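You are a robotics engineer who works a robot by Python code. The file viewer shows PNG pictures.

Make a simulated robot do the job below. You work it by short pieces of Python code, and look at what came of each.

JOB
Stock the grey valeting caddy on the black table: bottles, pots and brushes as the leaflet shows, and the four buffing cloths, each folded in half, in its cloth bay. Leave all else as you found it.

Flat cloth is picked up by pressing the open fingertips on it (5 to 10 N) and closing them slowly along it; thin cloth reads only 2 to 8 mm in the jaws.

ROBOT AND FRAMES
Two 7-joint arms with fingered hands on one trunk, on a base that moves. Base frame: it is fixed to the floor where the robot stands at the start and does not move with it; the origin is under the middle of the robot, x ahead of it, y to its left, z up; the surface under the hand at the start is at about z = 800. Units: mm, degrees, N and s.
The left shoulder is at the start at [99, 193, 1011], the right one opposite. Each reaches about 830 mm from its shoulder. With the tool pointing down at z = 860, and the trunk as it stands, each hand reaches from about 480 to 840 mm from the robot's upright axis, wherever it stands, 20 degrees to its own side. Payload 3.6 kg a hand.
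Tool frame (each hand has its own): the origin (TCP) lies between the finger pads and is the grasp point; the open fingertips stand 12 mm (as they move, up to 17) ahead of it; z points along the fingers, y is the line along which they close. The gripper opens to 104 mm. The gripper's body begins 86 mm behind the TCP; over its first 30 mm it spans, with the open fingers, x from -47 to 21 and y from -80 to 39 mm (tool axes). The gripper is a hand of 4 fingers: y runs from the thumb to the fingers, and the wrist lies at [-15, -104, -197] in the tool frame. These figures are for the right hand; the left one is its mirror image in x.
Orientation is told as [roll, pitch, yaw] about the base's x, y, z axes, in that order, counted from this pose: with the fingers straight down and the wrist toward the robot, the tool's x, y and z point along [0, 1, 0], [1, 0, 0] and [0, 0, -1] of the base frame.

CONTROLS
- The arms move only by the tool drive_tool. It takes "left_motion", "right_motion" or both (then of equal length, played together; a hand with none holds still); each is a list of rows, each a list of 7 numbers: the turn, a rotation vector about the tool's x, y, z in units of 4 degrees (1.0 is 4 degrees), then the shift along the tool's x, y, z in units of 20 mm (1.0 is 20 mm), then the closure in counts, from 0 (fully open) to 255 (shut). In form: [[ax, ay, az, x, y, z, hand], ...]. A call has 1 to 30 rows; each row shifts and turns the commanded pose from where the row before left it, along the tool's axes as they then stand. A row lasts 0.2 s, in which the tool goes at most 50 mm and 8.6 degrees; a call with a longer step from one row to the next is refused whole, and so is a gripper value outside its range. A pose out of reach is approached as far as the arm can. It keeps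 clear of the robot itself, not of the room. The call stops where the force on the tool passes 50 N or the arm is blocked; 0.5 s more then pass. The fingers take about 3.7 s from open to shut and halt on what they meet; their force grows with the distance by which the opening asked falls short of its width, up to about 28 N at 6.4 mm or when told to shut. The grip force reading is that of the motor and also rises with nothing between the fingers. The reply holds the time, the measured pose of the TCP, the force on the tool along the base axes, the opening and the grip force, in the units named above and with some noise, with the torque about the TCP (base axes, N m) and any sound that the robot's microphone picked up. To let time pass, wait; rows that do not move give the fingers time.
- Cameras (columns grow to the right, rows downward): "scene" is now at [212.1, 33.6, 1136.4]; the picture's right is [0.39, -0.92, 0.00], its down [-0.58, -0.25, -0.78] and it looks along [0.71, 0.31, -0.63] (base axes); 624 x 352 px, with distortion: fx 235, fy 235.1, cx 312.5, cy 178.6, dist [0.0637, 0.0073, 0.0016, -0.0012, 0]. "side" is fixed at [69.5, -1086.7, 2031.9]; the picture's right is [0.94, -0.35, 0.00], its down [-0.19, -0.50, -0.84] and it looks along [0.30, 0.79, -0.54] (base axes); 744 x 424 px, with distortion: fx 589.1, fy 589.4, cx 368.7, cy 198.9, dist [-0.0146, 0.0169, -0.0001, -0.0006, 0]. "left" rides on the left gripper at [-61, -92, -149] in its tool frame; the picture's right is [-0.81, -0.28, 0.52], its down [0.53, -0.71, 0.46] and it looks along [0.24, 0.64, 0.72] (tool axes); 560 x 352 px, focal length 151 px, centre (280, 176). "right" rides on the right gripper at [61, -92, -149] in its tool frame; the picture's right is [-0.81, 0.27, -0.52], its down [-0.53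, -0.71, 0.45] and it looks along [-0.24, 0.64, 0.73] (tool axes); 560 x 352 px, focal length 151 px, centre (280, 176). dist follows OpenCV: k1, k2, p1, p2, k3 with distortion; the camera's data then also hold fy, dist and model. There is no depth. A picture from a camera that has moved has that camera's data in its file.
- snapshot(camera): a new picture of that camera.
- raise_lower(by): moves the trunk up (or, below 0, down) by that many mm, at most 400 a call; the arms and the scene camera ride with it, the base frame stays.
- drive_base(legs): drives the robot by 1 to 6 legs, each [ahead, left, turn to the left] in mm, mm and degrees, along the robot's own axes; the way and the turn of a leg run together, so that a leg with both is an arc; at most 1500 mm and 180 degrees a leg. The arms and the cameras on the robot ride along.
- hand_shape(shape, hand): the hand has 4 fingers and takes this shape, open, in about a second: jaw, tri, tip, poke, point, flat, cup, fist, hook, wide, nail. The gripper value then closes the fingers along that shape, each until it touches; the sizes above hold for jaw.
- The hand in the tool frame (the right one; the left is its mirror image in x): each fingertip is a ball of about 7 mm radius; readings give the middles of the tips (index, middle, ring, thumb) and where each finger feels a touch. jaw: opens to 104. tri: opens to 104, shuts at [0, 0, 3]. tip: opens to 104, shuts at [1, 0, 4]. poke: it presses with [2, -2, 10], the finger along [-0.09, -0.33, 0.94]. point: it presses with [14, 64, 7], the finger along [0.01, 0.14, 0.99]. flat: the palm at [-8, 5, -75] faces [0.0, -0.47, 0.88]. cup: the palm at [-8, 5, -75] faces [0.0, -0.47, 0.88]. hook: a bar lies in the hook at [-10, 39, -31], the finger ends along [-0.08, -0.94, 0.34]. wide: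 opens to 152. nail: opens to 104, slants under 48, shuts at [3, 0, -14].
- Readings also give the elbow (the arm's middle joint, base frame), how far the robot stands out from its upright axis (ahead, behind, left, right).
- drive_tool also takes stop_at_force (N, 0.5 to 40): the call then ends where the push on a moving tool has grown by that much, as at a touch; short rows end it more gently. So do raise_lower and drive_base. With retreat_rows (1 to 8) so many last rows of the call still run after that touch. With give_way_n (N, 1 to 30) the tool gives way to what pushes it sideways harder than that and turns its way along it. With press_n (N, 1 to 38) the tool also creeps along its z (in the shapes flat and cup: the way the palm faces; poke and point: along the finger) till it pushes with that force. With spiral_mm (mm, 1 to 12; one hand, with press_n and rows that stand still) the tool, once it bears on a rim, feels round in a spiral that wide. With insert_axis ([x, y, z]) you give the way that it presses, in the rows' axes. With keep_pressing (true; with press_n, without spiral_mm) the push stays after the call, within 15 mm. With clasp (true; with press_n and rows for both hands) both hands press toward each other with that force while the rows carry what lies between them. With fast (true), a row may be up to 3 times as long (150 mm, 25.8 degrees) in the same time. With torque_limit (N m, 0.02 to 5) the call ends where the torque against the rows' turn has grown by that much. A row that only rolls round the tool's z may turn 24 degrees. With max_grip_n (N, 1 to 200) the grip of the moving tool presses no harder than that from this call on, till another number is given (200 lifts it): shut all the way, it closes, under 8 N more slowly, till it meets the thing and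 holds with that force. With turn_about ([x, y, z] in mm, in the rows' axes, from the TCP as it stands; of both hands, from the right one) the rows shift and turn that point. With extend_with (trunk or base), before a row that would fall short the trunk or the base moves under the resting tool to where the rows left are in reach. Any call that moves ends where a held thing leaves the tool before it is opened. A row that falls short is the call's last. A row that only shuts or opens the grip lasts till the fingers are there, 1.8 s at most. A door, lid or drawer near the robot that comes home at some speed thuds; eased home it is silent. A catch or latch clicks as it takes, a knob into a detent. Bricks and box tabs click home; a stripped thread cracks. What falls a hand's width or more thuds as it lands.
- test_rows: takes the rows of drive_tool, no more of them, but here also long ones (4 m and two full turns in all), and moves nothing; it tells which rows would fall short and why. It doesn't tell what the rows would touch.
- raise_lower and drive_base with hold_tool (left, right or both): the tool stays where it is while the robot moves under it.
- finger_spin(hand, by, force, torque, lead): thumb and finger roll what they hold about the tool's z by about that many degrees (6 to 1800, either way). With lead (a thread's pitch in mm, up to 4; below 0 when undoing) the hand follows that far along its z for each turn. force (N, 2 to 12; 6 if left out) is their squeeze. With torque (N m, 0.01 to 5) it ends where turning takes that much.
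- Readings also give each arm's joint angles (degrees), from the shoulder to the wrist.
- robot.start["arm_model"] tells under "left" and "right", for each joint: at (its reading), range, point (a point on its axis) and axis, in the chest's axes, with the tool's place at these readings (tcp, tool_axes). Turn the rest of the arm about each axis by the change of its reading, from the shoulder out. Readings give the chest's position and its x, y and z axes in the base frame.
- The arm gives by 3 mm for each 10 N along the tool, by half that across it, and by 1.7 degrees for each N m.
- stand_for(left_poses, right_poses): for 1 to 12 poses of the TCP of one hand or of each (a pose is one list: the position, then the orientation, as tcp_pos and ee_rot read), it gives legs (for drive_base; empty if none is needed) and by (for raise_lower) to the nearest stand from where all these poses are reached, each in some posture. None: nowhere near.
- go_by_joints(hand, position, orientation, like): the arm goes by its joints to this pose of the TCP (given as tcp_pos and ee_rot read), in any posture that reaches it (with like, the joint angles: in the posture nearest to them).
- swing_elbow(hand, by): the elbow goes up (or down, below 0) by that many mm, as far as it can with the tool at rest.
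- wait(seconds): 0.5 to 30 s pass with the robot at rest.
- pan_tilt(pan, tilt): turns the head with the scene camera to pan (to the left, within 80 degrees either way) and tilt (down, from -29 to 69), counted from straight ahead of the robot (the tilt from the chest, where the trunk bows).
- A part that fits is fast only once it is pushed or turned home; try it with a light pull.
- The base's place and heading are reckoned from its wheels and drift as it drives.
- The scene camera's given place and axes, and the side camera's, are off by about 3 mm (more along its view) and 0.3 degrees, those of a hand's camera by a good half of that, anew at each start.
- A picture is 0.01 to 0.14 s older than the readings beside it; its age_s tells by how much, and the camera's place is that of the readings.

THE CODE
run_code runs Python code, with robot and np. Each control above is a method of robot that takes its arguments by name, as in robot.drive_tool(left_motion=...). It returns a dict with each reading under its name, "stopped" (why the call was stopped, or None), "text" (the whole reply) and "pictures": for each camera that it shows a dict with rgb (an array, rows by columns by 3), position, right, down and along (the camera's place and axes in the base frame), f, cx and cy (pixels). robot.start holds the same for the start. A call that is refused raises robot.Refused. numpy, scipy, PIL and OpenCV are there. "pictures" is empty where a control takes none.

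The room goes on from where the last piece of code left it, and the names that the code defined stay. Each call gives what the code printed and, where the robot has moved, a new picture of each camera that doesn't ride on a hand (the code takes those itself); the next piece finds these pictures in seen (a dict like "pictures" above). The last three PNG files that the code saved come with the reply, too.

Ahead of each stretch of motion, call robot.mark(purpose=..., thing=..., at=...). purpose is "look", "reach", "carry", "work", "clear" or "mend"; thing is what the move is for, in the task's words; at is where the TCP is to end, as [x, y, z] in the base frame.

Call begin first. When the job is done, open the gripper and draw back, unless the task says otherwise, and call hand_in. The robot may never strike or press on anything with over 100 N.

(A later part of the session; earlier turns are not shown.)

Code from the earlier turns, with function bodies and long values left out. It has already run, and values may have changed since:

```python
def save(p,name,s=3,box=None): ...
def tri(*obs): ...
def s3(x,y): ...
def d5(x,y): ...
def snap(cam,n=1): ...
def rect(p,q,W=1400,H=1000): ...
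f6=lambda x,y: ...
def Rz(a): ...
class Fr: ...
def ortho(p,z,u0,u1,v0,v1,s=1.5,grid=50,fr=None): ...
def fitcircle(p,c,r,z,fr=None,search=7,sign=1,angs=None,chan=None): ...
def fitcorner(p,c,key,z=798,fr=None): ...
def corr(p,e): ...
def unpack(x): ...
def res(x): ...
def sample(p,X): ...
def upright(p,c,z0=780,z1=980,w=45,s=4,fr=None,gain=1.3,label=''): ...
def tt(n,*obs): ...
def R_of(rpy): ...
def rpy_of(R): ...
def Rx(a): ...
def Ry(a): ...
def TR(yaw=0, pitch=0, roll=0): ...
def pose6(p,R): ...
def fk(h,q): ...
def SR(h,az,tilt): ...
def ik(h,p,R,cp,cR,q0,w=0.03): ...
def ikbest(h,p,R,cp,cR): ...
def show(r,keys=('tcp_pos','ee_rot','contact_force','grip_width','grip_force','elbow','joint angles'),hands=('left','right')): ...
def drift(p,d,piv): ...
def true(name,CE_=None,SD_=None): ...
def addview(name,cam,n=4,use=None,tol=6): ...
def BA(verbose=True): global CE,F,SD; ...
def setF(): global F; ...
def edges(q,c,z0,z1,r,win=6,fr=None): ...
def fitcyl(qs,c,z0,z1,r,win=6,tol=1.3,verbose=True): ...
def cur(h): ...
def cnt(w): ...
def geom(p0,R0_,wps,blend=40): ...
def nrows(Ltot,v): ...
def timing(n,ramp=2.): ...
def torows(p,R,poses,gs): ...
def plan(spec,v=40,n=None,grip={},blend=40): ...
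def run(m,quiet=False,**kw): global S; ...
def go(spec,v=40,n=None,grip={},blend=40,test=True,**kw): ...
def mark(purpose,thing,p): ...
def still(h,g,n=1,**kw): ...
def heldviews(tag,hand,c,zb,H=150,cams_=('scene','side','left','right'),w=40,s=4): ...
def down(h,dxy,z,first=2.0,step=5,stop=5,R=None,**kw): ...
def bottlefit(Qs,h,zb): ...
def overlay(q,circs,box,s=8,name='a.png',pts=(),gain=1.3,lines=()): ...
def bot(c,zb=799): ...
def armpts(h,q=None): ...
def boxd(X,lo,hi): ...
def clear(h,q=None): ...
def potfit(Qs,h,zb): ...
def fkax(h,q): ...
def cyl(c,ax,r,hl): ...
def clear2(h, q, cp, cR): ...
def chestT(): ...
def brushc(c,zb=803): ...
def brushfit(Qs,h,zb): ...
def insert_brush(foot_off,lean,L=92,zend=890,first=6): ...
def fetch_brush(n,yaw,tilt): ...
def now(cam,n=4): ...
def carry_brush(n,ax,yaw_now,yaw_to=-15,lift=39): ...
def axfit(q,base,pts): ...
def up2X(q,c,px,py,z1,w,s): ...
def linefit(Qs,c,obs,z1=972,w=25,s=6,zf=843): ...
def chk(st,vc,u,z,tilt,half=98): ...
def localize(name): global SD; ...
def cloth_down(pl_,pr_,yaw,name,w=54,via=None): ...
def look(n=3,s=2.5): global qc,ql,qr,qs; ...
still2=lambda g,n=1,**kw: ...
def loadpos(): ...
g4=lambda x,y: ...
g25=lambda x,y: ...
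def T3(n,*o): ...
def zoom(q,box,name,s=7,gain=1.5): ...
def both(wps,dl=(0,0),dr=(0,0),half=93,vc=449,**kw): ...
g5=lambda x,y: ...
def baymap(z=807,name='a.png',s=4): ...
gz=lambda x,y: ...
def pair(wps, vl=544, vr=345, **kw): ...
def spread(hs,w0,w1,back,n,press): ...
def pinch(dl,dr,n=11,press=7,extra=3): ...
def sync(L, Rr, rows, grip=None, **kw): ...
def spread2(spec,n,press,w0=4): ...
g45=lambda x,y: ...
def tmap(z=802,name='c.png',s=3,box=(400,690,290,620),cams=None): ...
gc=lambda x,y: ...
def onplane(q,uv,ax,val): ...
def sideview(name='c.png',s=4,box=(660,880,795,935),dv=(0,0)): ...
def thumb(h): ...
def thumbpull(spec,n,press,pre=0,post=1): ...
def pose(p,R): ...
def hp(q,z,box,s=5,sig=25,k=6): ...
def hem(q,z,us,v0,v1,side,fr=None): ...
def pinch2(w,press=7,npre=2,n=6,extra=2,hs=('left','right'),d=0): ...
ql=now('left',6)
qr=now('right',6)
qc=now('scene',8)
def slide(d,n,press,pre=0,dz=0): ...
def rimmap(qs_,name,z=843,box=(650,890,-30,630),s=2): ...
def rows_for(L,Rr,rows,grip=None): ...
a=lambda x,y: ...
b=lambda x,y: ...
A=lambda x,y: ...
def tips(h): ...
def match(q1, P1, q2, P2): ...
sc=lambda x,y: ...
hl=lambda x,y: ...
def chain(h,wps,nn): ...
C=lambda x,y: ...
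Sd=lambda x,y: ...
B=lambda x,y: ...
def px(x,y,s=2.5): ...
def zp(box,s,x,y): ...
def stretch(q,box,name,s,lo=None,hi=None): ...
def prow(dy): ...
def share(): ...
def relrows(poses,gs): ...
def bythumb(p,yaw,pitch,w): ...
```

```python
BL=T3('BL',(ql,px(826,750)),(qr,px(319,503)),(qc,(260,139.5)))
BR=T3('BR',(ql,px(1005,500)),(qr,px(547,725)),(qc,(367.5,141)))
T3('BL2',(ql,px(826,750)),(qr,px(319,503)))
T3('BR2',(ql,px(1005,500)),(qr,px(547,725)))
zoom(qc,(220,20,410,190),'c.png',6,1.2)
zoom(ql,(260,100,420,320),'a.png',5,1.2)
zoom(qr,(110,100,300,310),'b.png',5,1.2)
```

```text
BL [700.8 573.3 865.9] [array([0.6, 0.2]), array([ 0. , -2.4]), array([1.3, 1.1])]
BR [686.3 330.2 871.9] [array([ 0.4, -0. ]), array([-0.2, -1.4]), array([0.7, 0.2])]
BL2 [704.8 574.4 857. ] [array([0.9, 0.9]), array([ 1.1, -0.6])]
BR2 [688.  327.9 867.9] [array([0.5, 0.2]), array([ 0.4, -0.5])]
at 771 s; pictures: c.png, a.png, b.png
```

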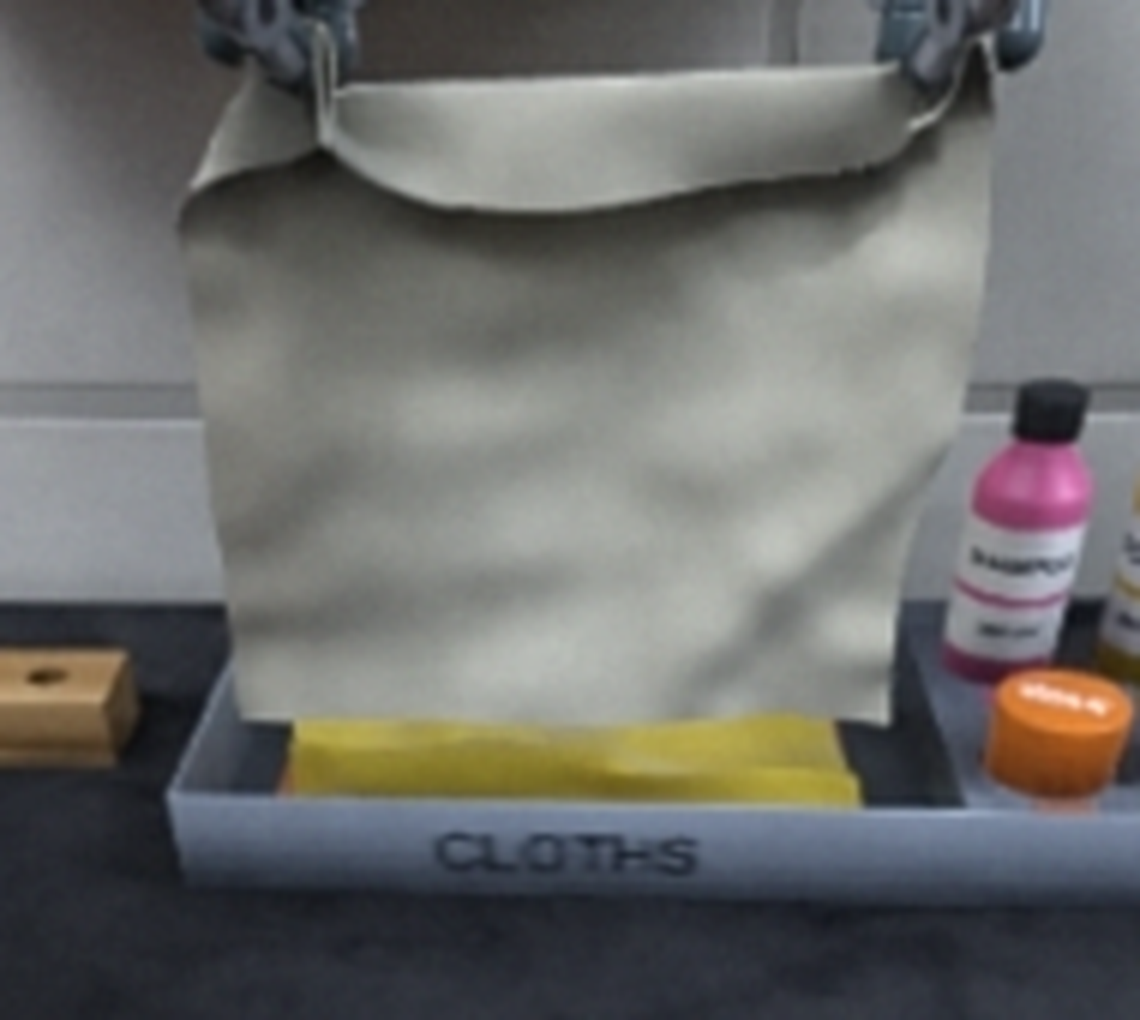

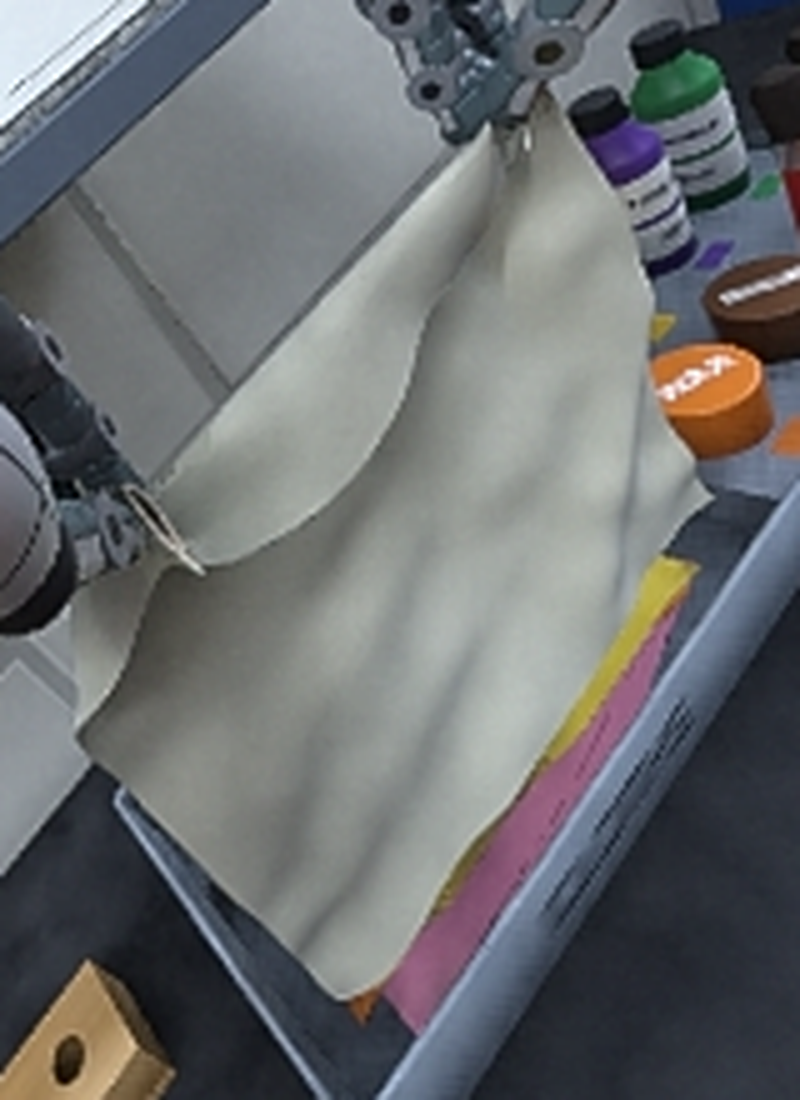

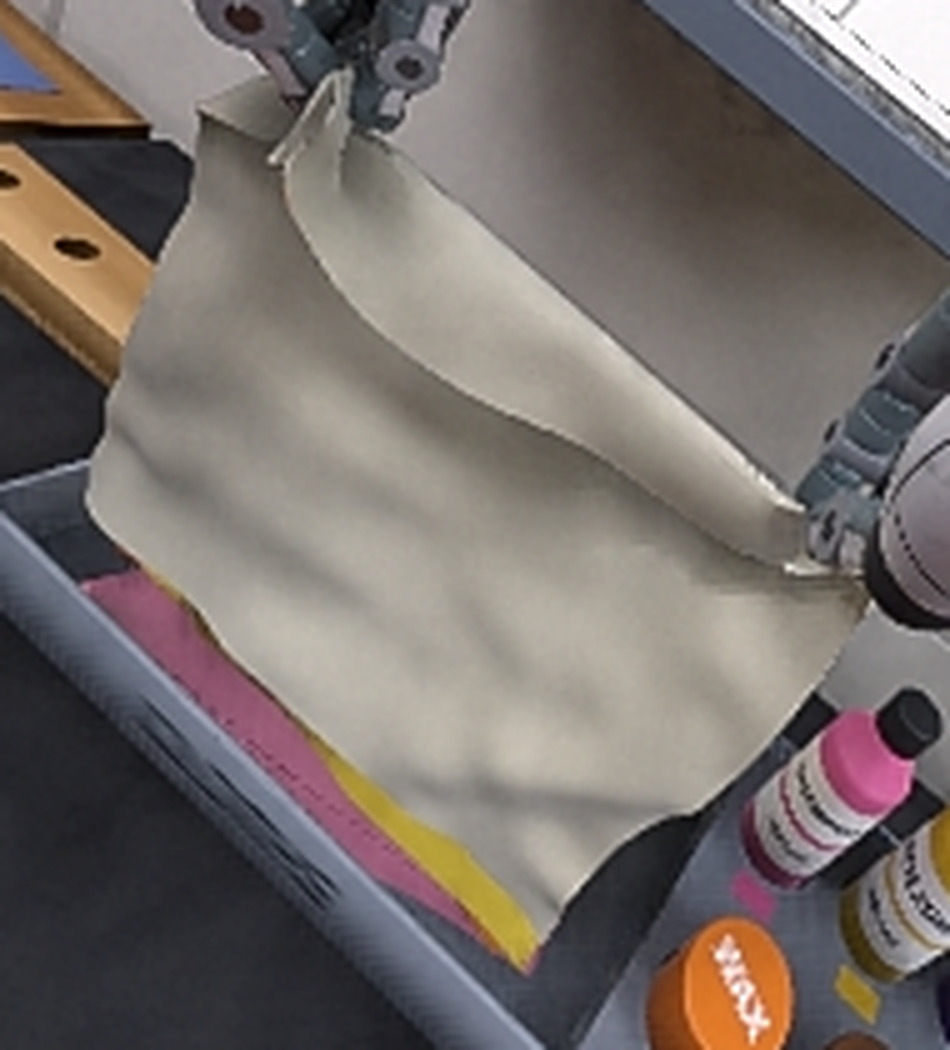

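```python
PC=[zp((220,20),6,*p) for p in [(245,720),(320,720),(400,722),(480,726),(570,730),(660,727),(750,718),(820,717),(888,725)]]
PL=[zp((260,100),5,*p) for p in [(320,990),(345,1000),(390,975),(440,910),(470,850),(510,800),(560,735),(625,625),(660,555),(712,497)]]
PR=[zp((110,100),5,*p) for p in [(85,490),(88,510),(130,555),(200,620),(250,675),(310,735),(400,790),(470,845),(520,920),(540,945)]]
match(qc,PC,ql,PL);print();match(qc,PC,qr,PR)
print('TL corner');T3('TL',(qc,zp((220,20),6,185,200)),(ql,zp((260,100),5,78,738)),(qr,zp((110,100),5,200,110)))
T3('Ltip',(qc,zp((220,20),6,328,147)),(ql,zp((260,100),5,205,573)),(qr,zp((110,100),5,270,162)))
T3('Rtip',(qc,zp((220,20),6,910,128)),(ql,zp((260,100),5,525,150)),(qr,zp((110,100),5,785,570)))
PC=[zp((220,20),6,*p) for p in [(380,180),(440,207),(520,212),(620,205),(720,185),(800,175),(870,168)]]
PR2=[zp((110,100),5,*p) for p in [(283,175),(295,230),(340,295),(400,350),(480,398),(570,438),(660,495),(730,550),(790,570)]]
match(qc,PC,qr,PR2)
print(tips('left'),tips('right'))
```

```text
0.0 (np.float64(704.0), np.float64(576.0), np.float64(867.0))
0.2 (np.float64(690.0), np.float64(545.0), np.float64(874.0))
0.2 (np.float64(691.0), np.float64(514.0), np.float64(873.0))
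0.34 (np.float64(690.0), np.float64(484.0), np.float64(872.0))
0.52 (np.float64(688.0), np.float64(450.0), np.float64(872.0))
0.52 (np.float64(689.0), np.float64(417.0), np.float64(872.0))
0.34 (np.float64(689.0), np.float64(383.0), np.float64(876.0))
0.2 (np.float64(689.0), np.float64(357.0), np.float64(876.0))
0.34 (np.float64(687.0), np.float64(332.0), np.float64(873.0))

0.37 (np.float64(700.0), np.float64(574.0), np.float64(869.0))
0.34 (np.float64(691.0), np.float64(544.0), np.float64(874.0))
0.0 (np.float64(690.0), np.float64(514.0), np.float64(874.0))
0.1 (np.float64(689.0), np.float64(484.0), np.float64(873.0))
0.37 (np.float64(687.0), np.float64(450.0), np.float64(872.0))
0.54 (np.float64(692.0), np.float64(416.0), np.float64(870.0))
0.42 (np.float64(693.0), np.float64(382.0), np.float64(873.0))
0.32 (np.float64(688.0), np.float64(357.0), np.float64(877.0))
0.24 (np.float64(683.0), np.float64(332.0), np.float64(876.0))
TL corner
TL [ 691.9  566.3 1045.5] [array([-0.8,  0.4]), array([ 0.4, -1.5]), array([-0.2, -0. ])]
Ltip [ 671.4  518.8 1063.7] [array([-0.2, -0.2]), array([ 0.1, -0. ]), array([0.2, 0.3])]
Rtip [ 679.6  355.9 1066.2] [array([ 0.5, -0.1]), array([0.2, 0.4]), array([-0.1, -0.6])]
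0.34 (np.float64(669.0), np.float64(504.0), np.float64(1056.0))
0.1 (np.float64(669.0), np.float64(488.0), np.float64(1050.0))
0.0 (np.float64(668.0), np.float64(466.0), np.float64(1049.0))
0.0 (np.float64(677.0), np.float64(437.0), np.float64(1048.0))
0.24 (np.float64(683.0), np.float64(408.0), np.float64(1052.0))
0.2 (np.float64(685.0), np.float64(385.0), np.float64(1054.0))
0.24 (np.float64(687.0), np.float64(365.0), np.float64(1055.0))
[[ 688.9  516.  1086.3]
 [ 694.9  530.1 1085.7]
 [ 699.9  547.3 1088. ]
 [ 681.3  527.1 1086.4]] [[ 687.5  360.4 1084.3]
 [ 689.   344.9 1084.9]
 [ 692.   327.8 1086.1]
 [ 680.7  353.2 1085. ]]
at 771 s; pictures: none, as the robot has not moved
```

```python
Lp=np.array([706,519,1041.]);Rp=np.array([705,349,1036.])
mark('carry','white buffing cloth',Lp)
go({'left':[(np.array([702,521,1072.]),TR(-30,-25),15),(Lp,TR(-28,-25),0)],
    'right':[(np.array([701,350,1069.]),TR(16,-25),15),(Rp,TR(15,-25),0)]},n=7)
look(2)
zoom(qc,(220,20,410,190),'c.png',6,1.2)
```

```text
t 772.5 stopped: None
  left T [ 706.3  519.5 1041.5] rpy [  0.1 -25.2 -27.8] F [-0.7 -0.6  0.6] w 0.6 g 28.8 elb [ 377.  802. 1043.] q [130.  34. -65.  86.  65. -60.  26.]
  right T [ 704.6  348.8 1035.1] rpy [  0.1 -25.   14.8] F [ 0.3  0.4 -0.4] w 1.2 g 27.8 elb [ 355.   89. 1063.] q [ 136.   39.  -74.   91. -121.   62. -138.]
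    left joints allow a turn about the tool's z of : [70.0, -120.0]
    right joints allow a turn about the tool's z of : [120.0, -20.0]
at 773 s; pictures: scene, side, a.png, b.png, c.png
```

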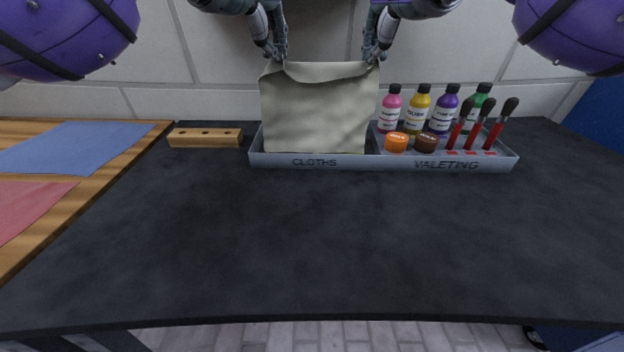

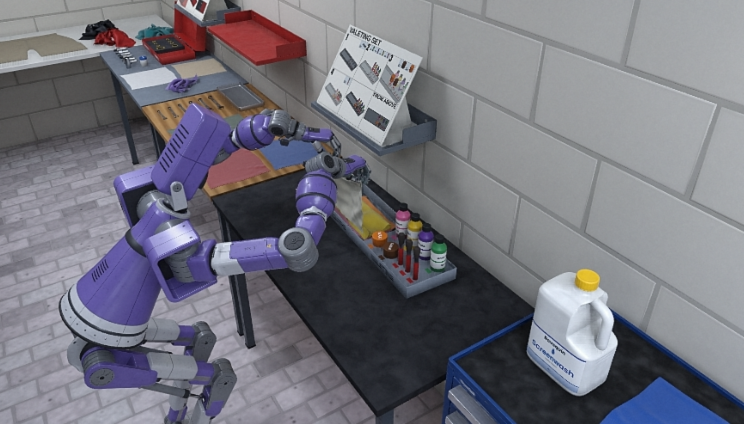

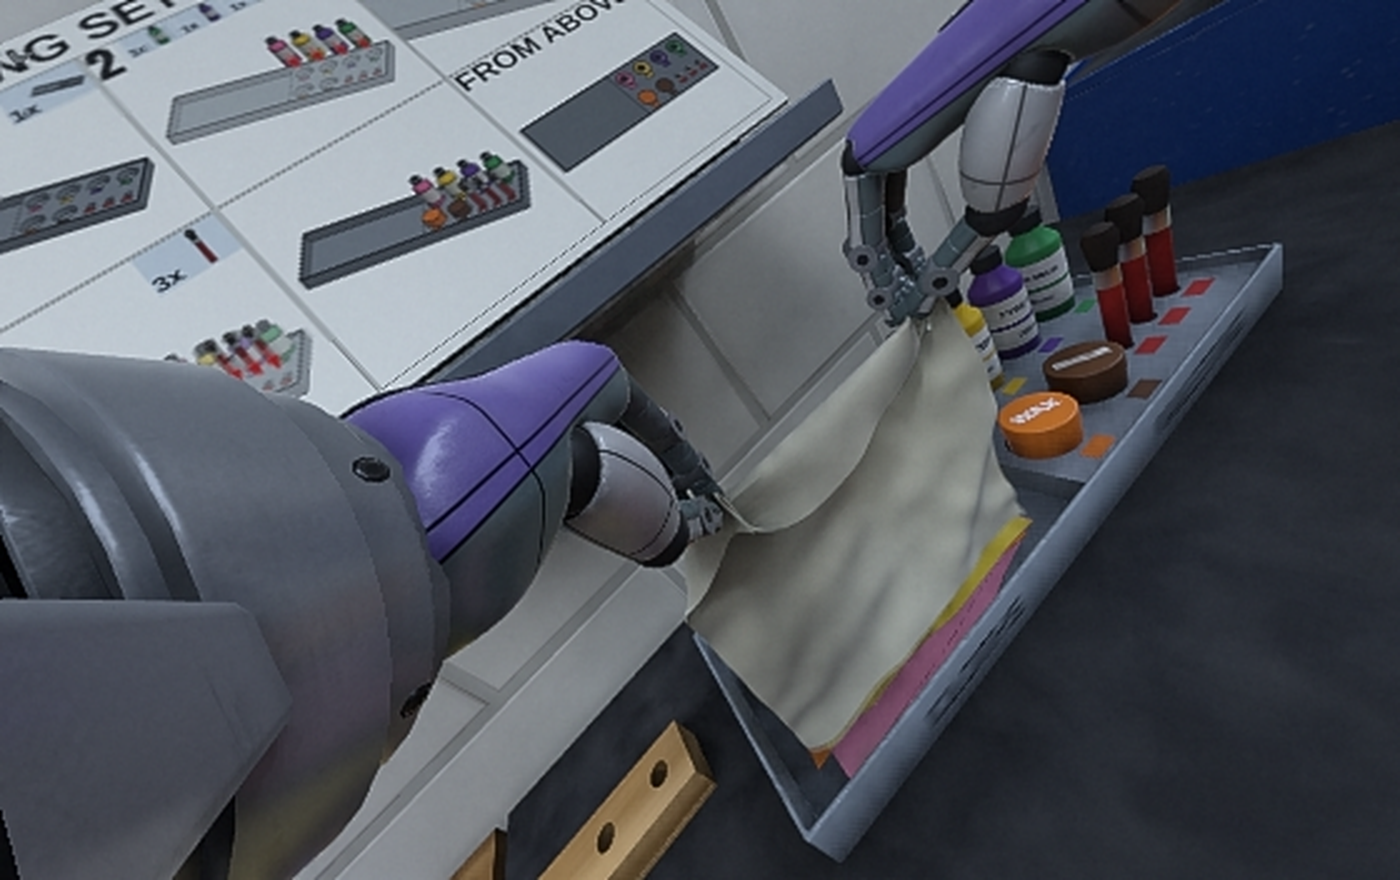

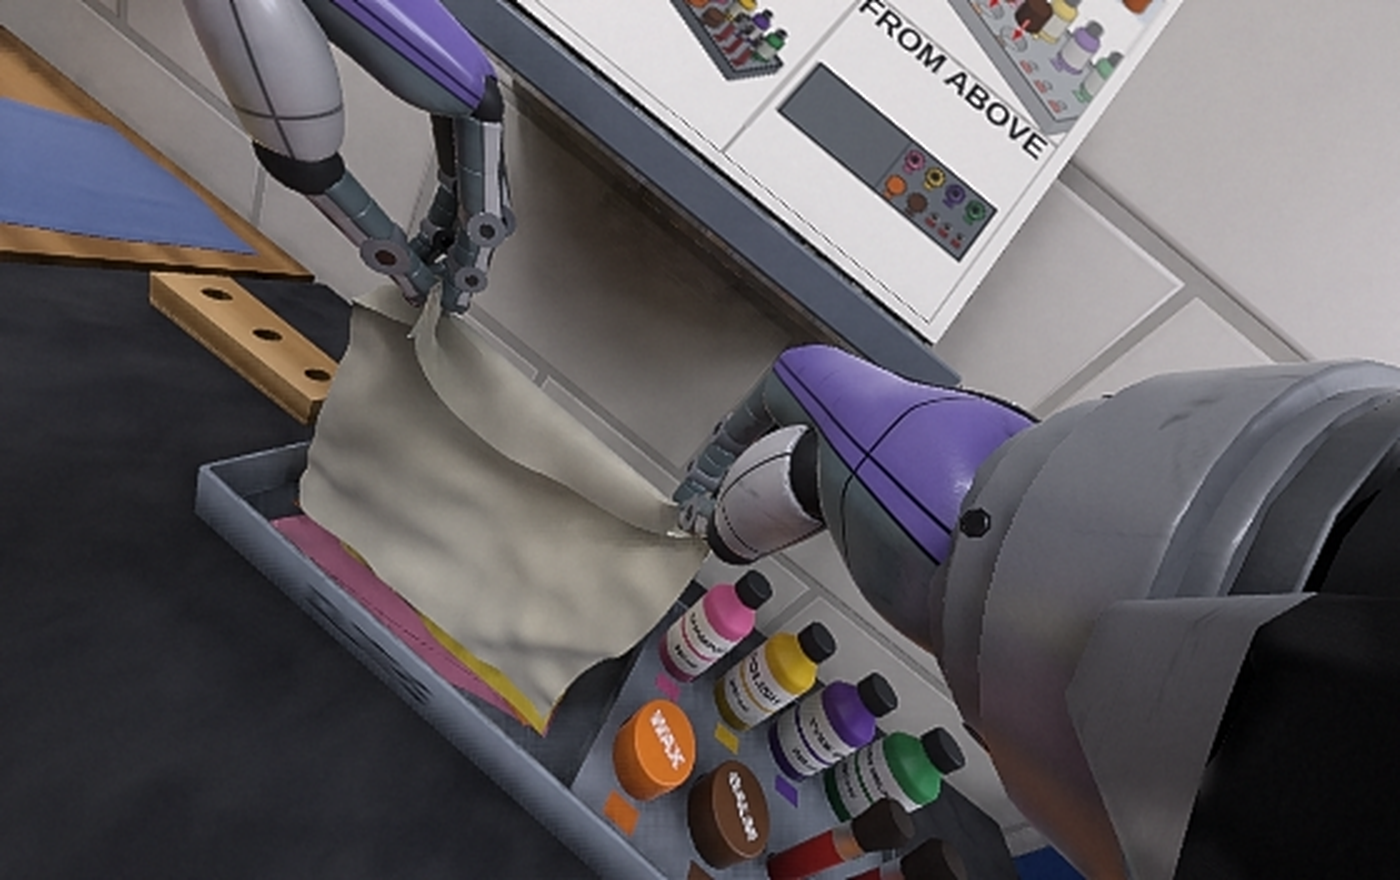

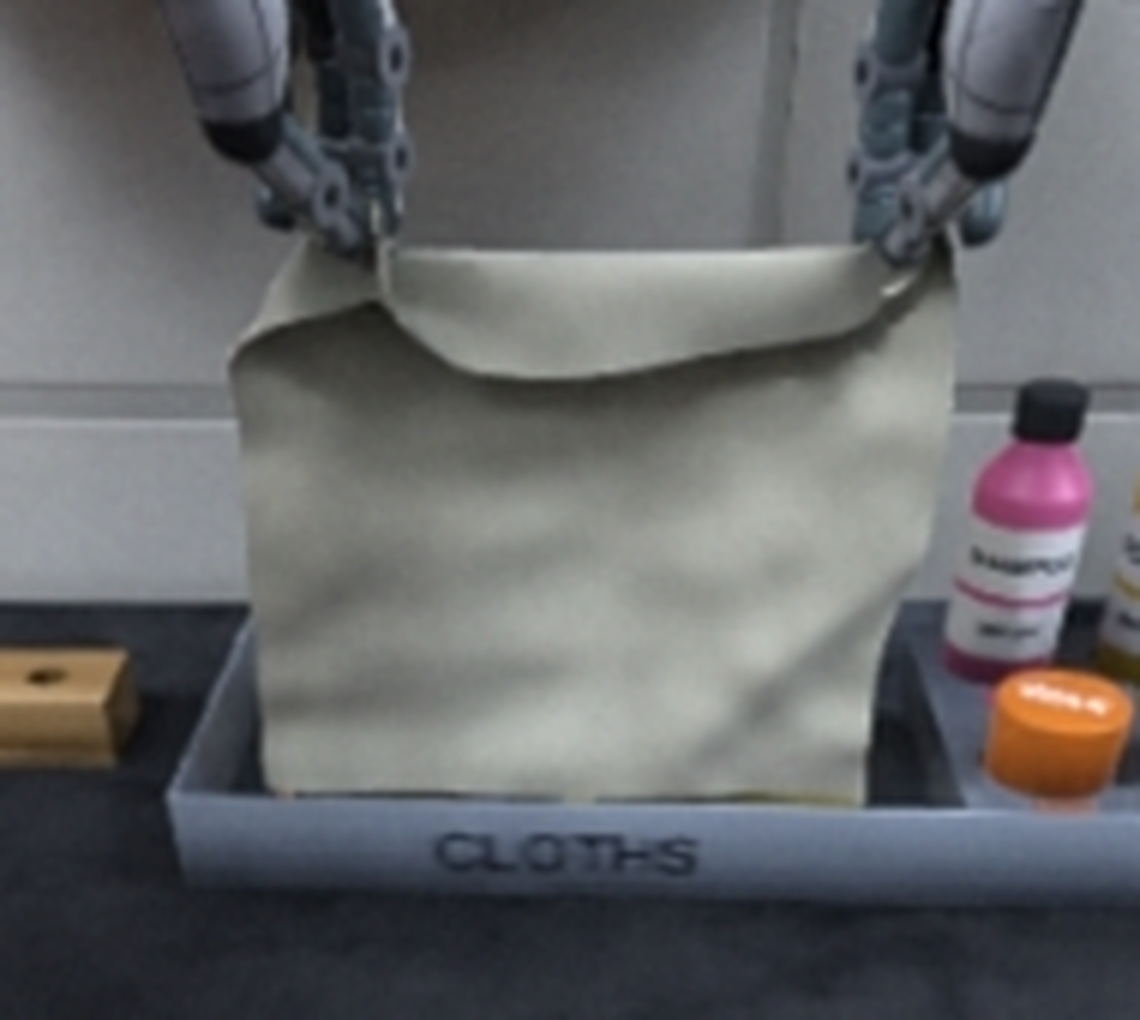

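```python
mark('work','white buffing cloth',np.array([832,519,925.]))
vL,vR=518.5,350
m1=plan({'left':[(np.array([713,vL,1028.]),TR(-28,-25),8),(np.array([745,vL,1007.]),TR(-26,-25),20),(np.array([790,vL,964.]),TR(-23,-25),20),(np.array([832,vL,924.]),TR(-20,-25),0)],
    'right':[(np.array([712,vR,1022.]),TR(15,-25),8),(np.array([744,vR,1001.]),TR(14,-25),20),(np.array([789,vR,959.]),TR(13,-25),20),(np.array([830,vR,920.]),TR(12,-25),0)]},n=16)
print(robot.test_rows(**m1)['text'])
run(m1,stop_at_force=None) if False else run(m1)
look(2)
zoom(qc,(220,20,410,190),'c.png',6,1.2)
```

```text
every row is in reach
left fingertips at the last pose, as now bent (base frame): [[720.0, 667.0, 924.0], [719.0, 682.0, 923.0], [716.0, 700.0, 925.0], [709.0, 674.0, 923.0]]
right fingertips at the last pose, as now bent (base frame): [[748.0, 515.0, 920.0], [752.0, 499.0, 921.0], [756.0, 482.0, 922.0], [742.0, 507.0, 920.0]]
t 776.6 stopped: None
  left T [832.  519.4 924.3] rpy [  0.1 -25.2 -20. ] F [-0.7 -0.9  0.6] w 0.6 g 28.6 elb [ 411.  712. 1004.] q [123.  16. -68.  49.  59. -42.  15.]
  right T [830.5 349.5 920.5] rpy [ -0.1 -24.8  12.1] F [-0.4  0.8 -0.3] w 1.2 g 28.4 elb [ 401.  174. 1017.] q [ 126.   22.  -78.   54. -124.   41. -150.]
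    left joints allow a turn about the tool's z of : [10.0, -60.0]
    right joints allow a turn about the tool's z of : [60.0, -10.0]
at 777 s; pictures: scene, side, a.png, b.png, c.png
```

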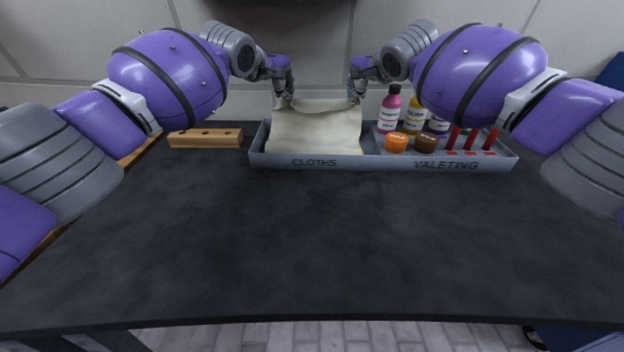

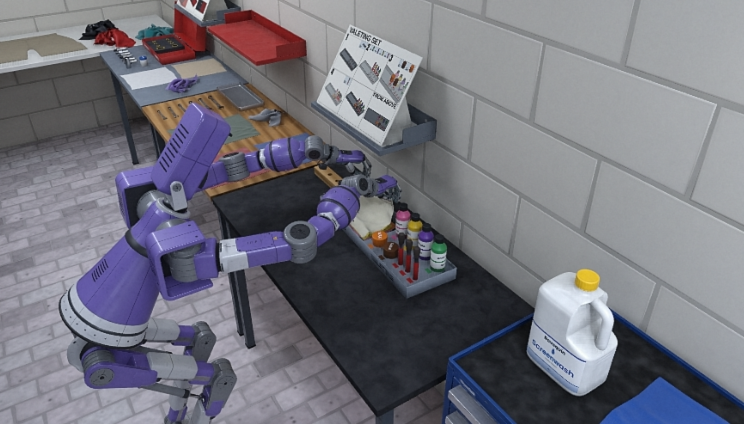

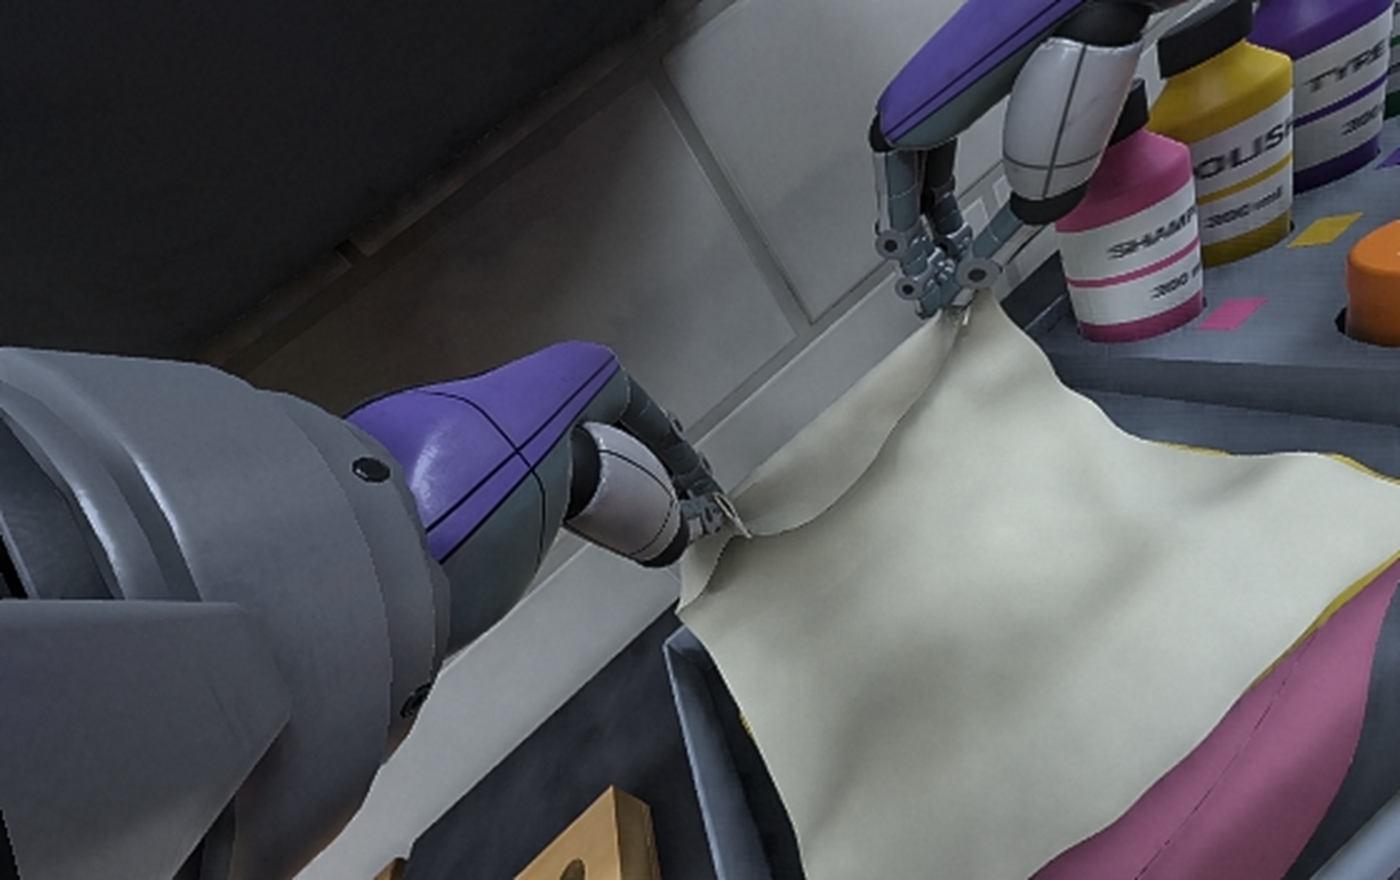

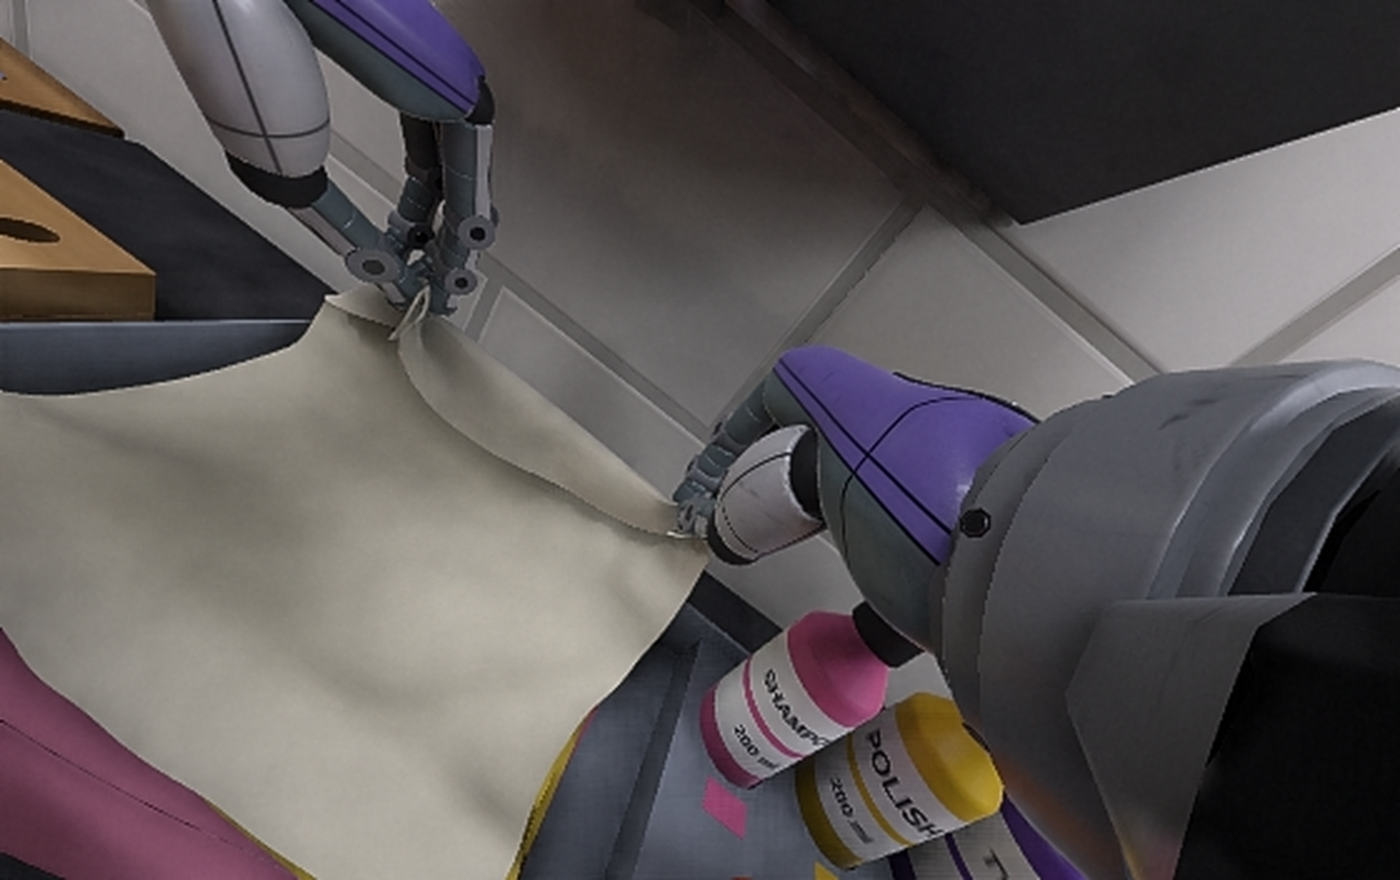

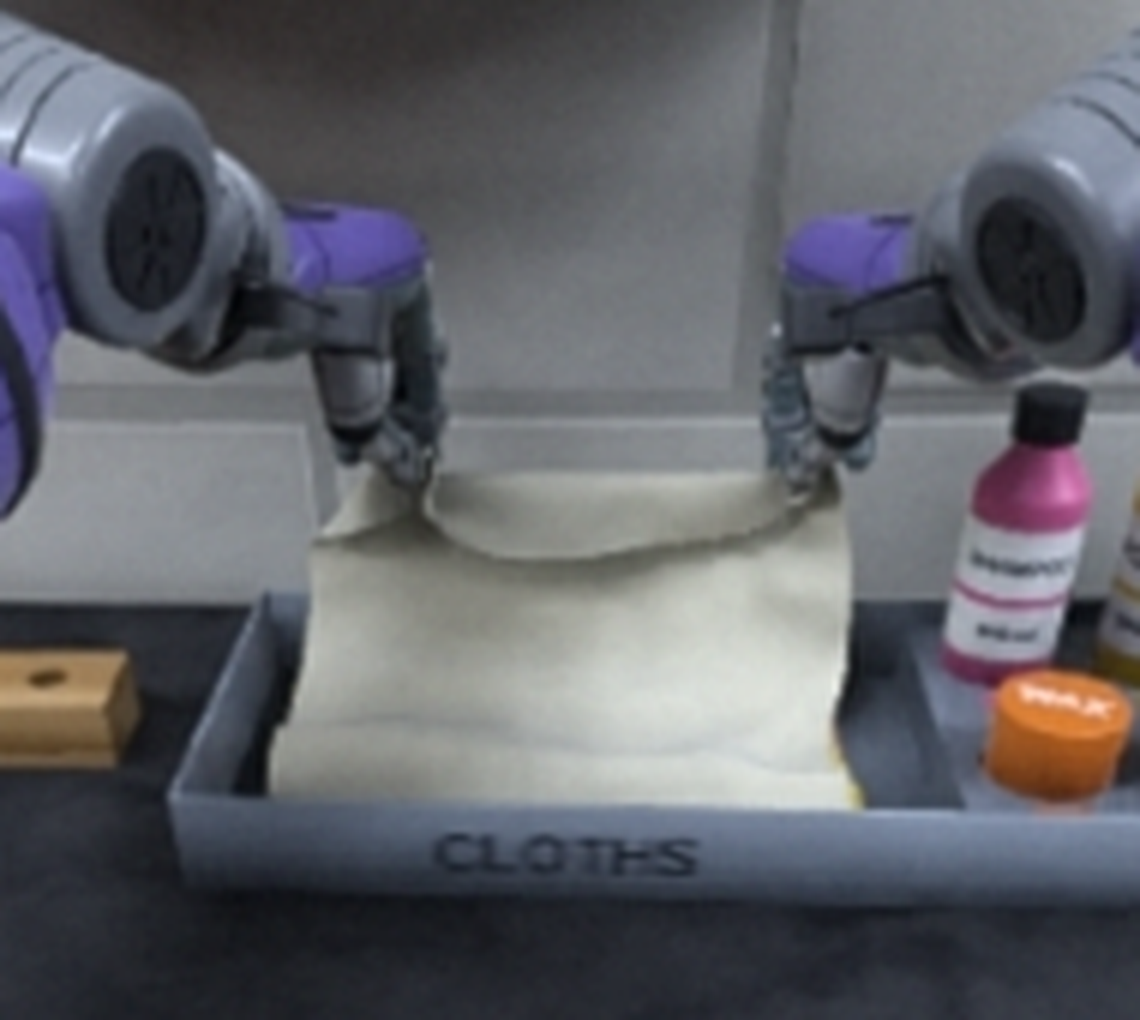

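```python
for p in [(1030,878),(1100,850),(1180,770),(1245,690),(1330,600),(1398,553)]:
    print(p,onplane(ql,px(*p),2,813).round(0))
for p in [(0,630),(40,680),(120,745),(205,797),(310,875)]:
    print(p,onplane(qr,px(*p),2,813).round(0))
for p in [(290,725),(400,722),(500,727),(560,745),(620,752),(700,750),(760,768),(820,772)]:
    print(p,onplane(qc,zp((220,20),6,*p),0,742).round(0))
baymap(815,'a.png')
```

```text
(1030, 878) [718. 516. 813.]
(1100, 850) [713. 494. 813.]
(1180, 770) [712. 459. 813.]
(1245, 690) [713. 425. 813.]
(1330, 600) [712. 383. 813.]
(1398, 553) [709. 358. 813.]
(0, 630) [716. 501. 813.]
(40, 680) [713. 480. 813.]
(120, 745) [711. 450. 813.]
(205, 797) [712. 422. 813.]
(310, 875) [710. 383. 813.]
(290, 725) [742. 567. 844.]
(400, 722) [742. 521. 845.]
(500, 727) [742. 479. 843.]
(560, 745) [742. 454. 834.]
(620, 752) [742. 429. 831.]
(700, 750) [742. 395. 831.]
(760, 768) [742. 368. 822.]
(820, 772) [742. 342. 820.]
at 777 s; pictures: a.png
```

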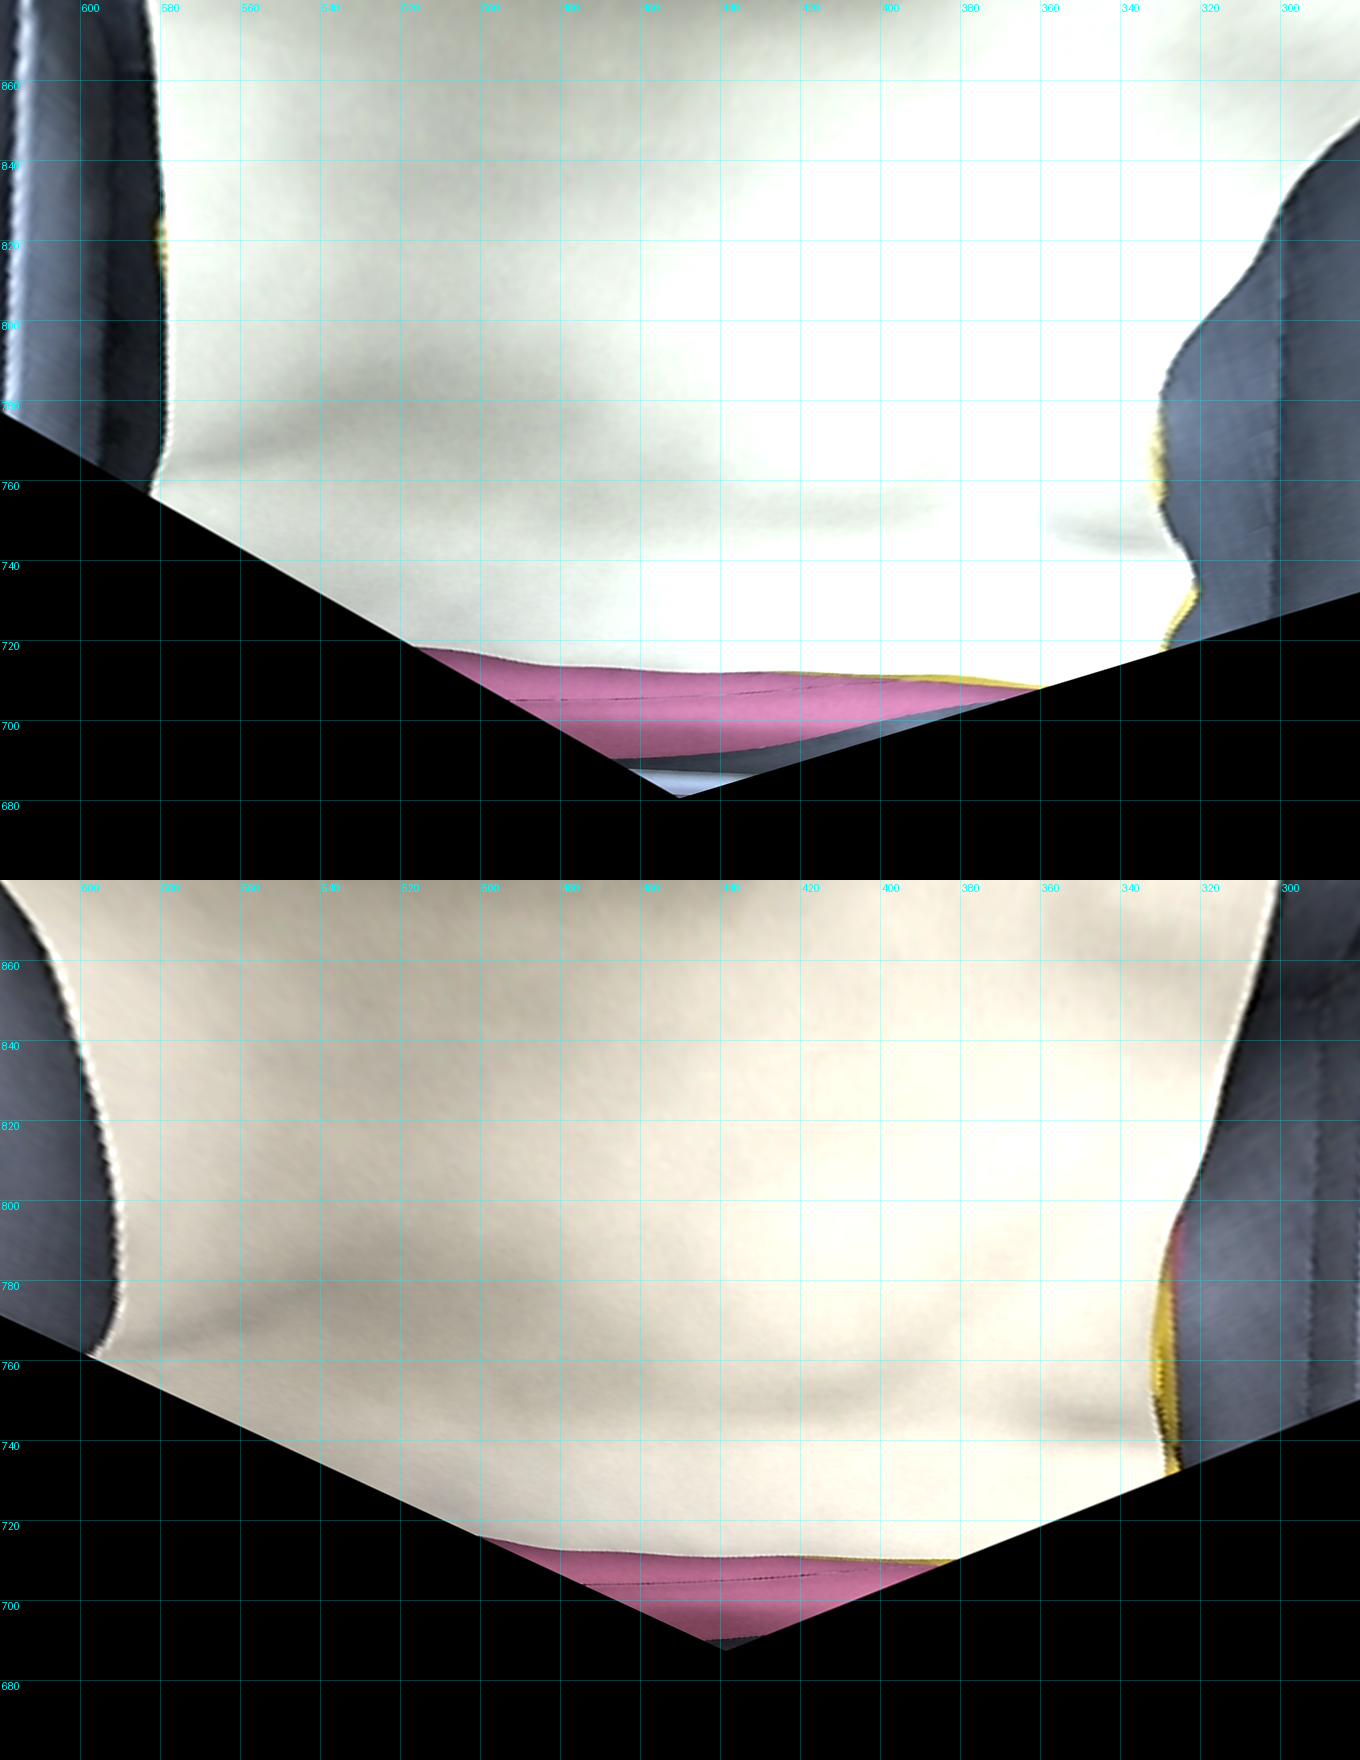

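```python
mark('work','white buffing cloth',np.array([765,519,893.]))
m1=plan({'left':[(np.array([800,519.,917.]),TR(-19,-14),20),(np.array([762,519.5,892.]),TR(-18,2),0)],
    'right':[(np.array([797,350.,912.]),TR(11,-14),20),(np.array([756,350.5,884.]),TR(10,2),0)]},n=10)
t=robot.test_rows(**m1)['text'];print(t)
if 'every row is in reach' in t:
    run(m1)
    look(2)
    zoom(qc,(220,20,410,190),'c.png',6,1.2)
```

```text
every row is in reach
left fingertips at the last pose, as now bent (base frame): [[650.0, 654.0, 887.0], [649.0, 669.0, 888.0], [647.0, 686.0, 892.0], [640.0, 659.0, 892.0]]
right fingertips at the last pose, as now bent (base frame): [[675.0, 501.0, 879.0], [678.0, 485.0, 881.0], [682.0, 468.0, 883.0], [669.0, 493.0, 884.0]]
t 779.6 stopped: None
  left T [761.5 518.9 892.2] rpy [  0.2   2.3 -17.9] F [-0.6 -1.2  0.6] w 0.6 g 28.1 elb [ 415.  677. 1034.] q [129.  10. -72.  41.  69. -69.  12.]
  right T [756.2 351.4 883.6] rpy [ 0.2  1.8 10.2] F [-0.   0.9 -0.3] w 0.9 g 28.4 elb [ 406.  194. 1034.] q [ 130.   18.  -79.   51. -109.   68. -157.]
    left joints allow a turn about the tool's z of : [20.0, -50.0]
    right joints allow a turn about the tool's z of : [50.0, -10.0]
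at 780 s; pictures: scene, side, a.png, b.png, c.png
```

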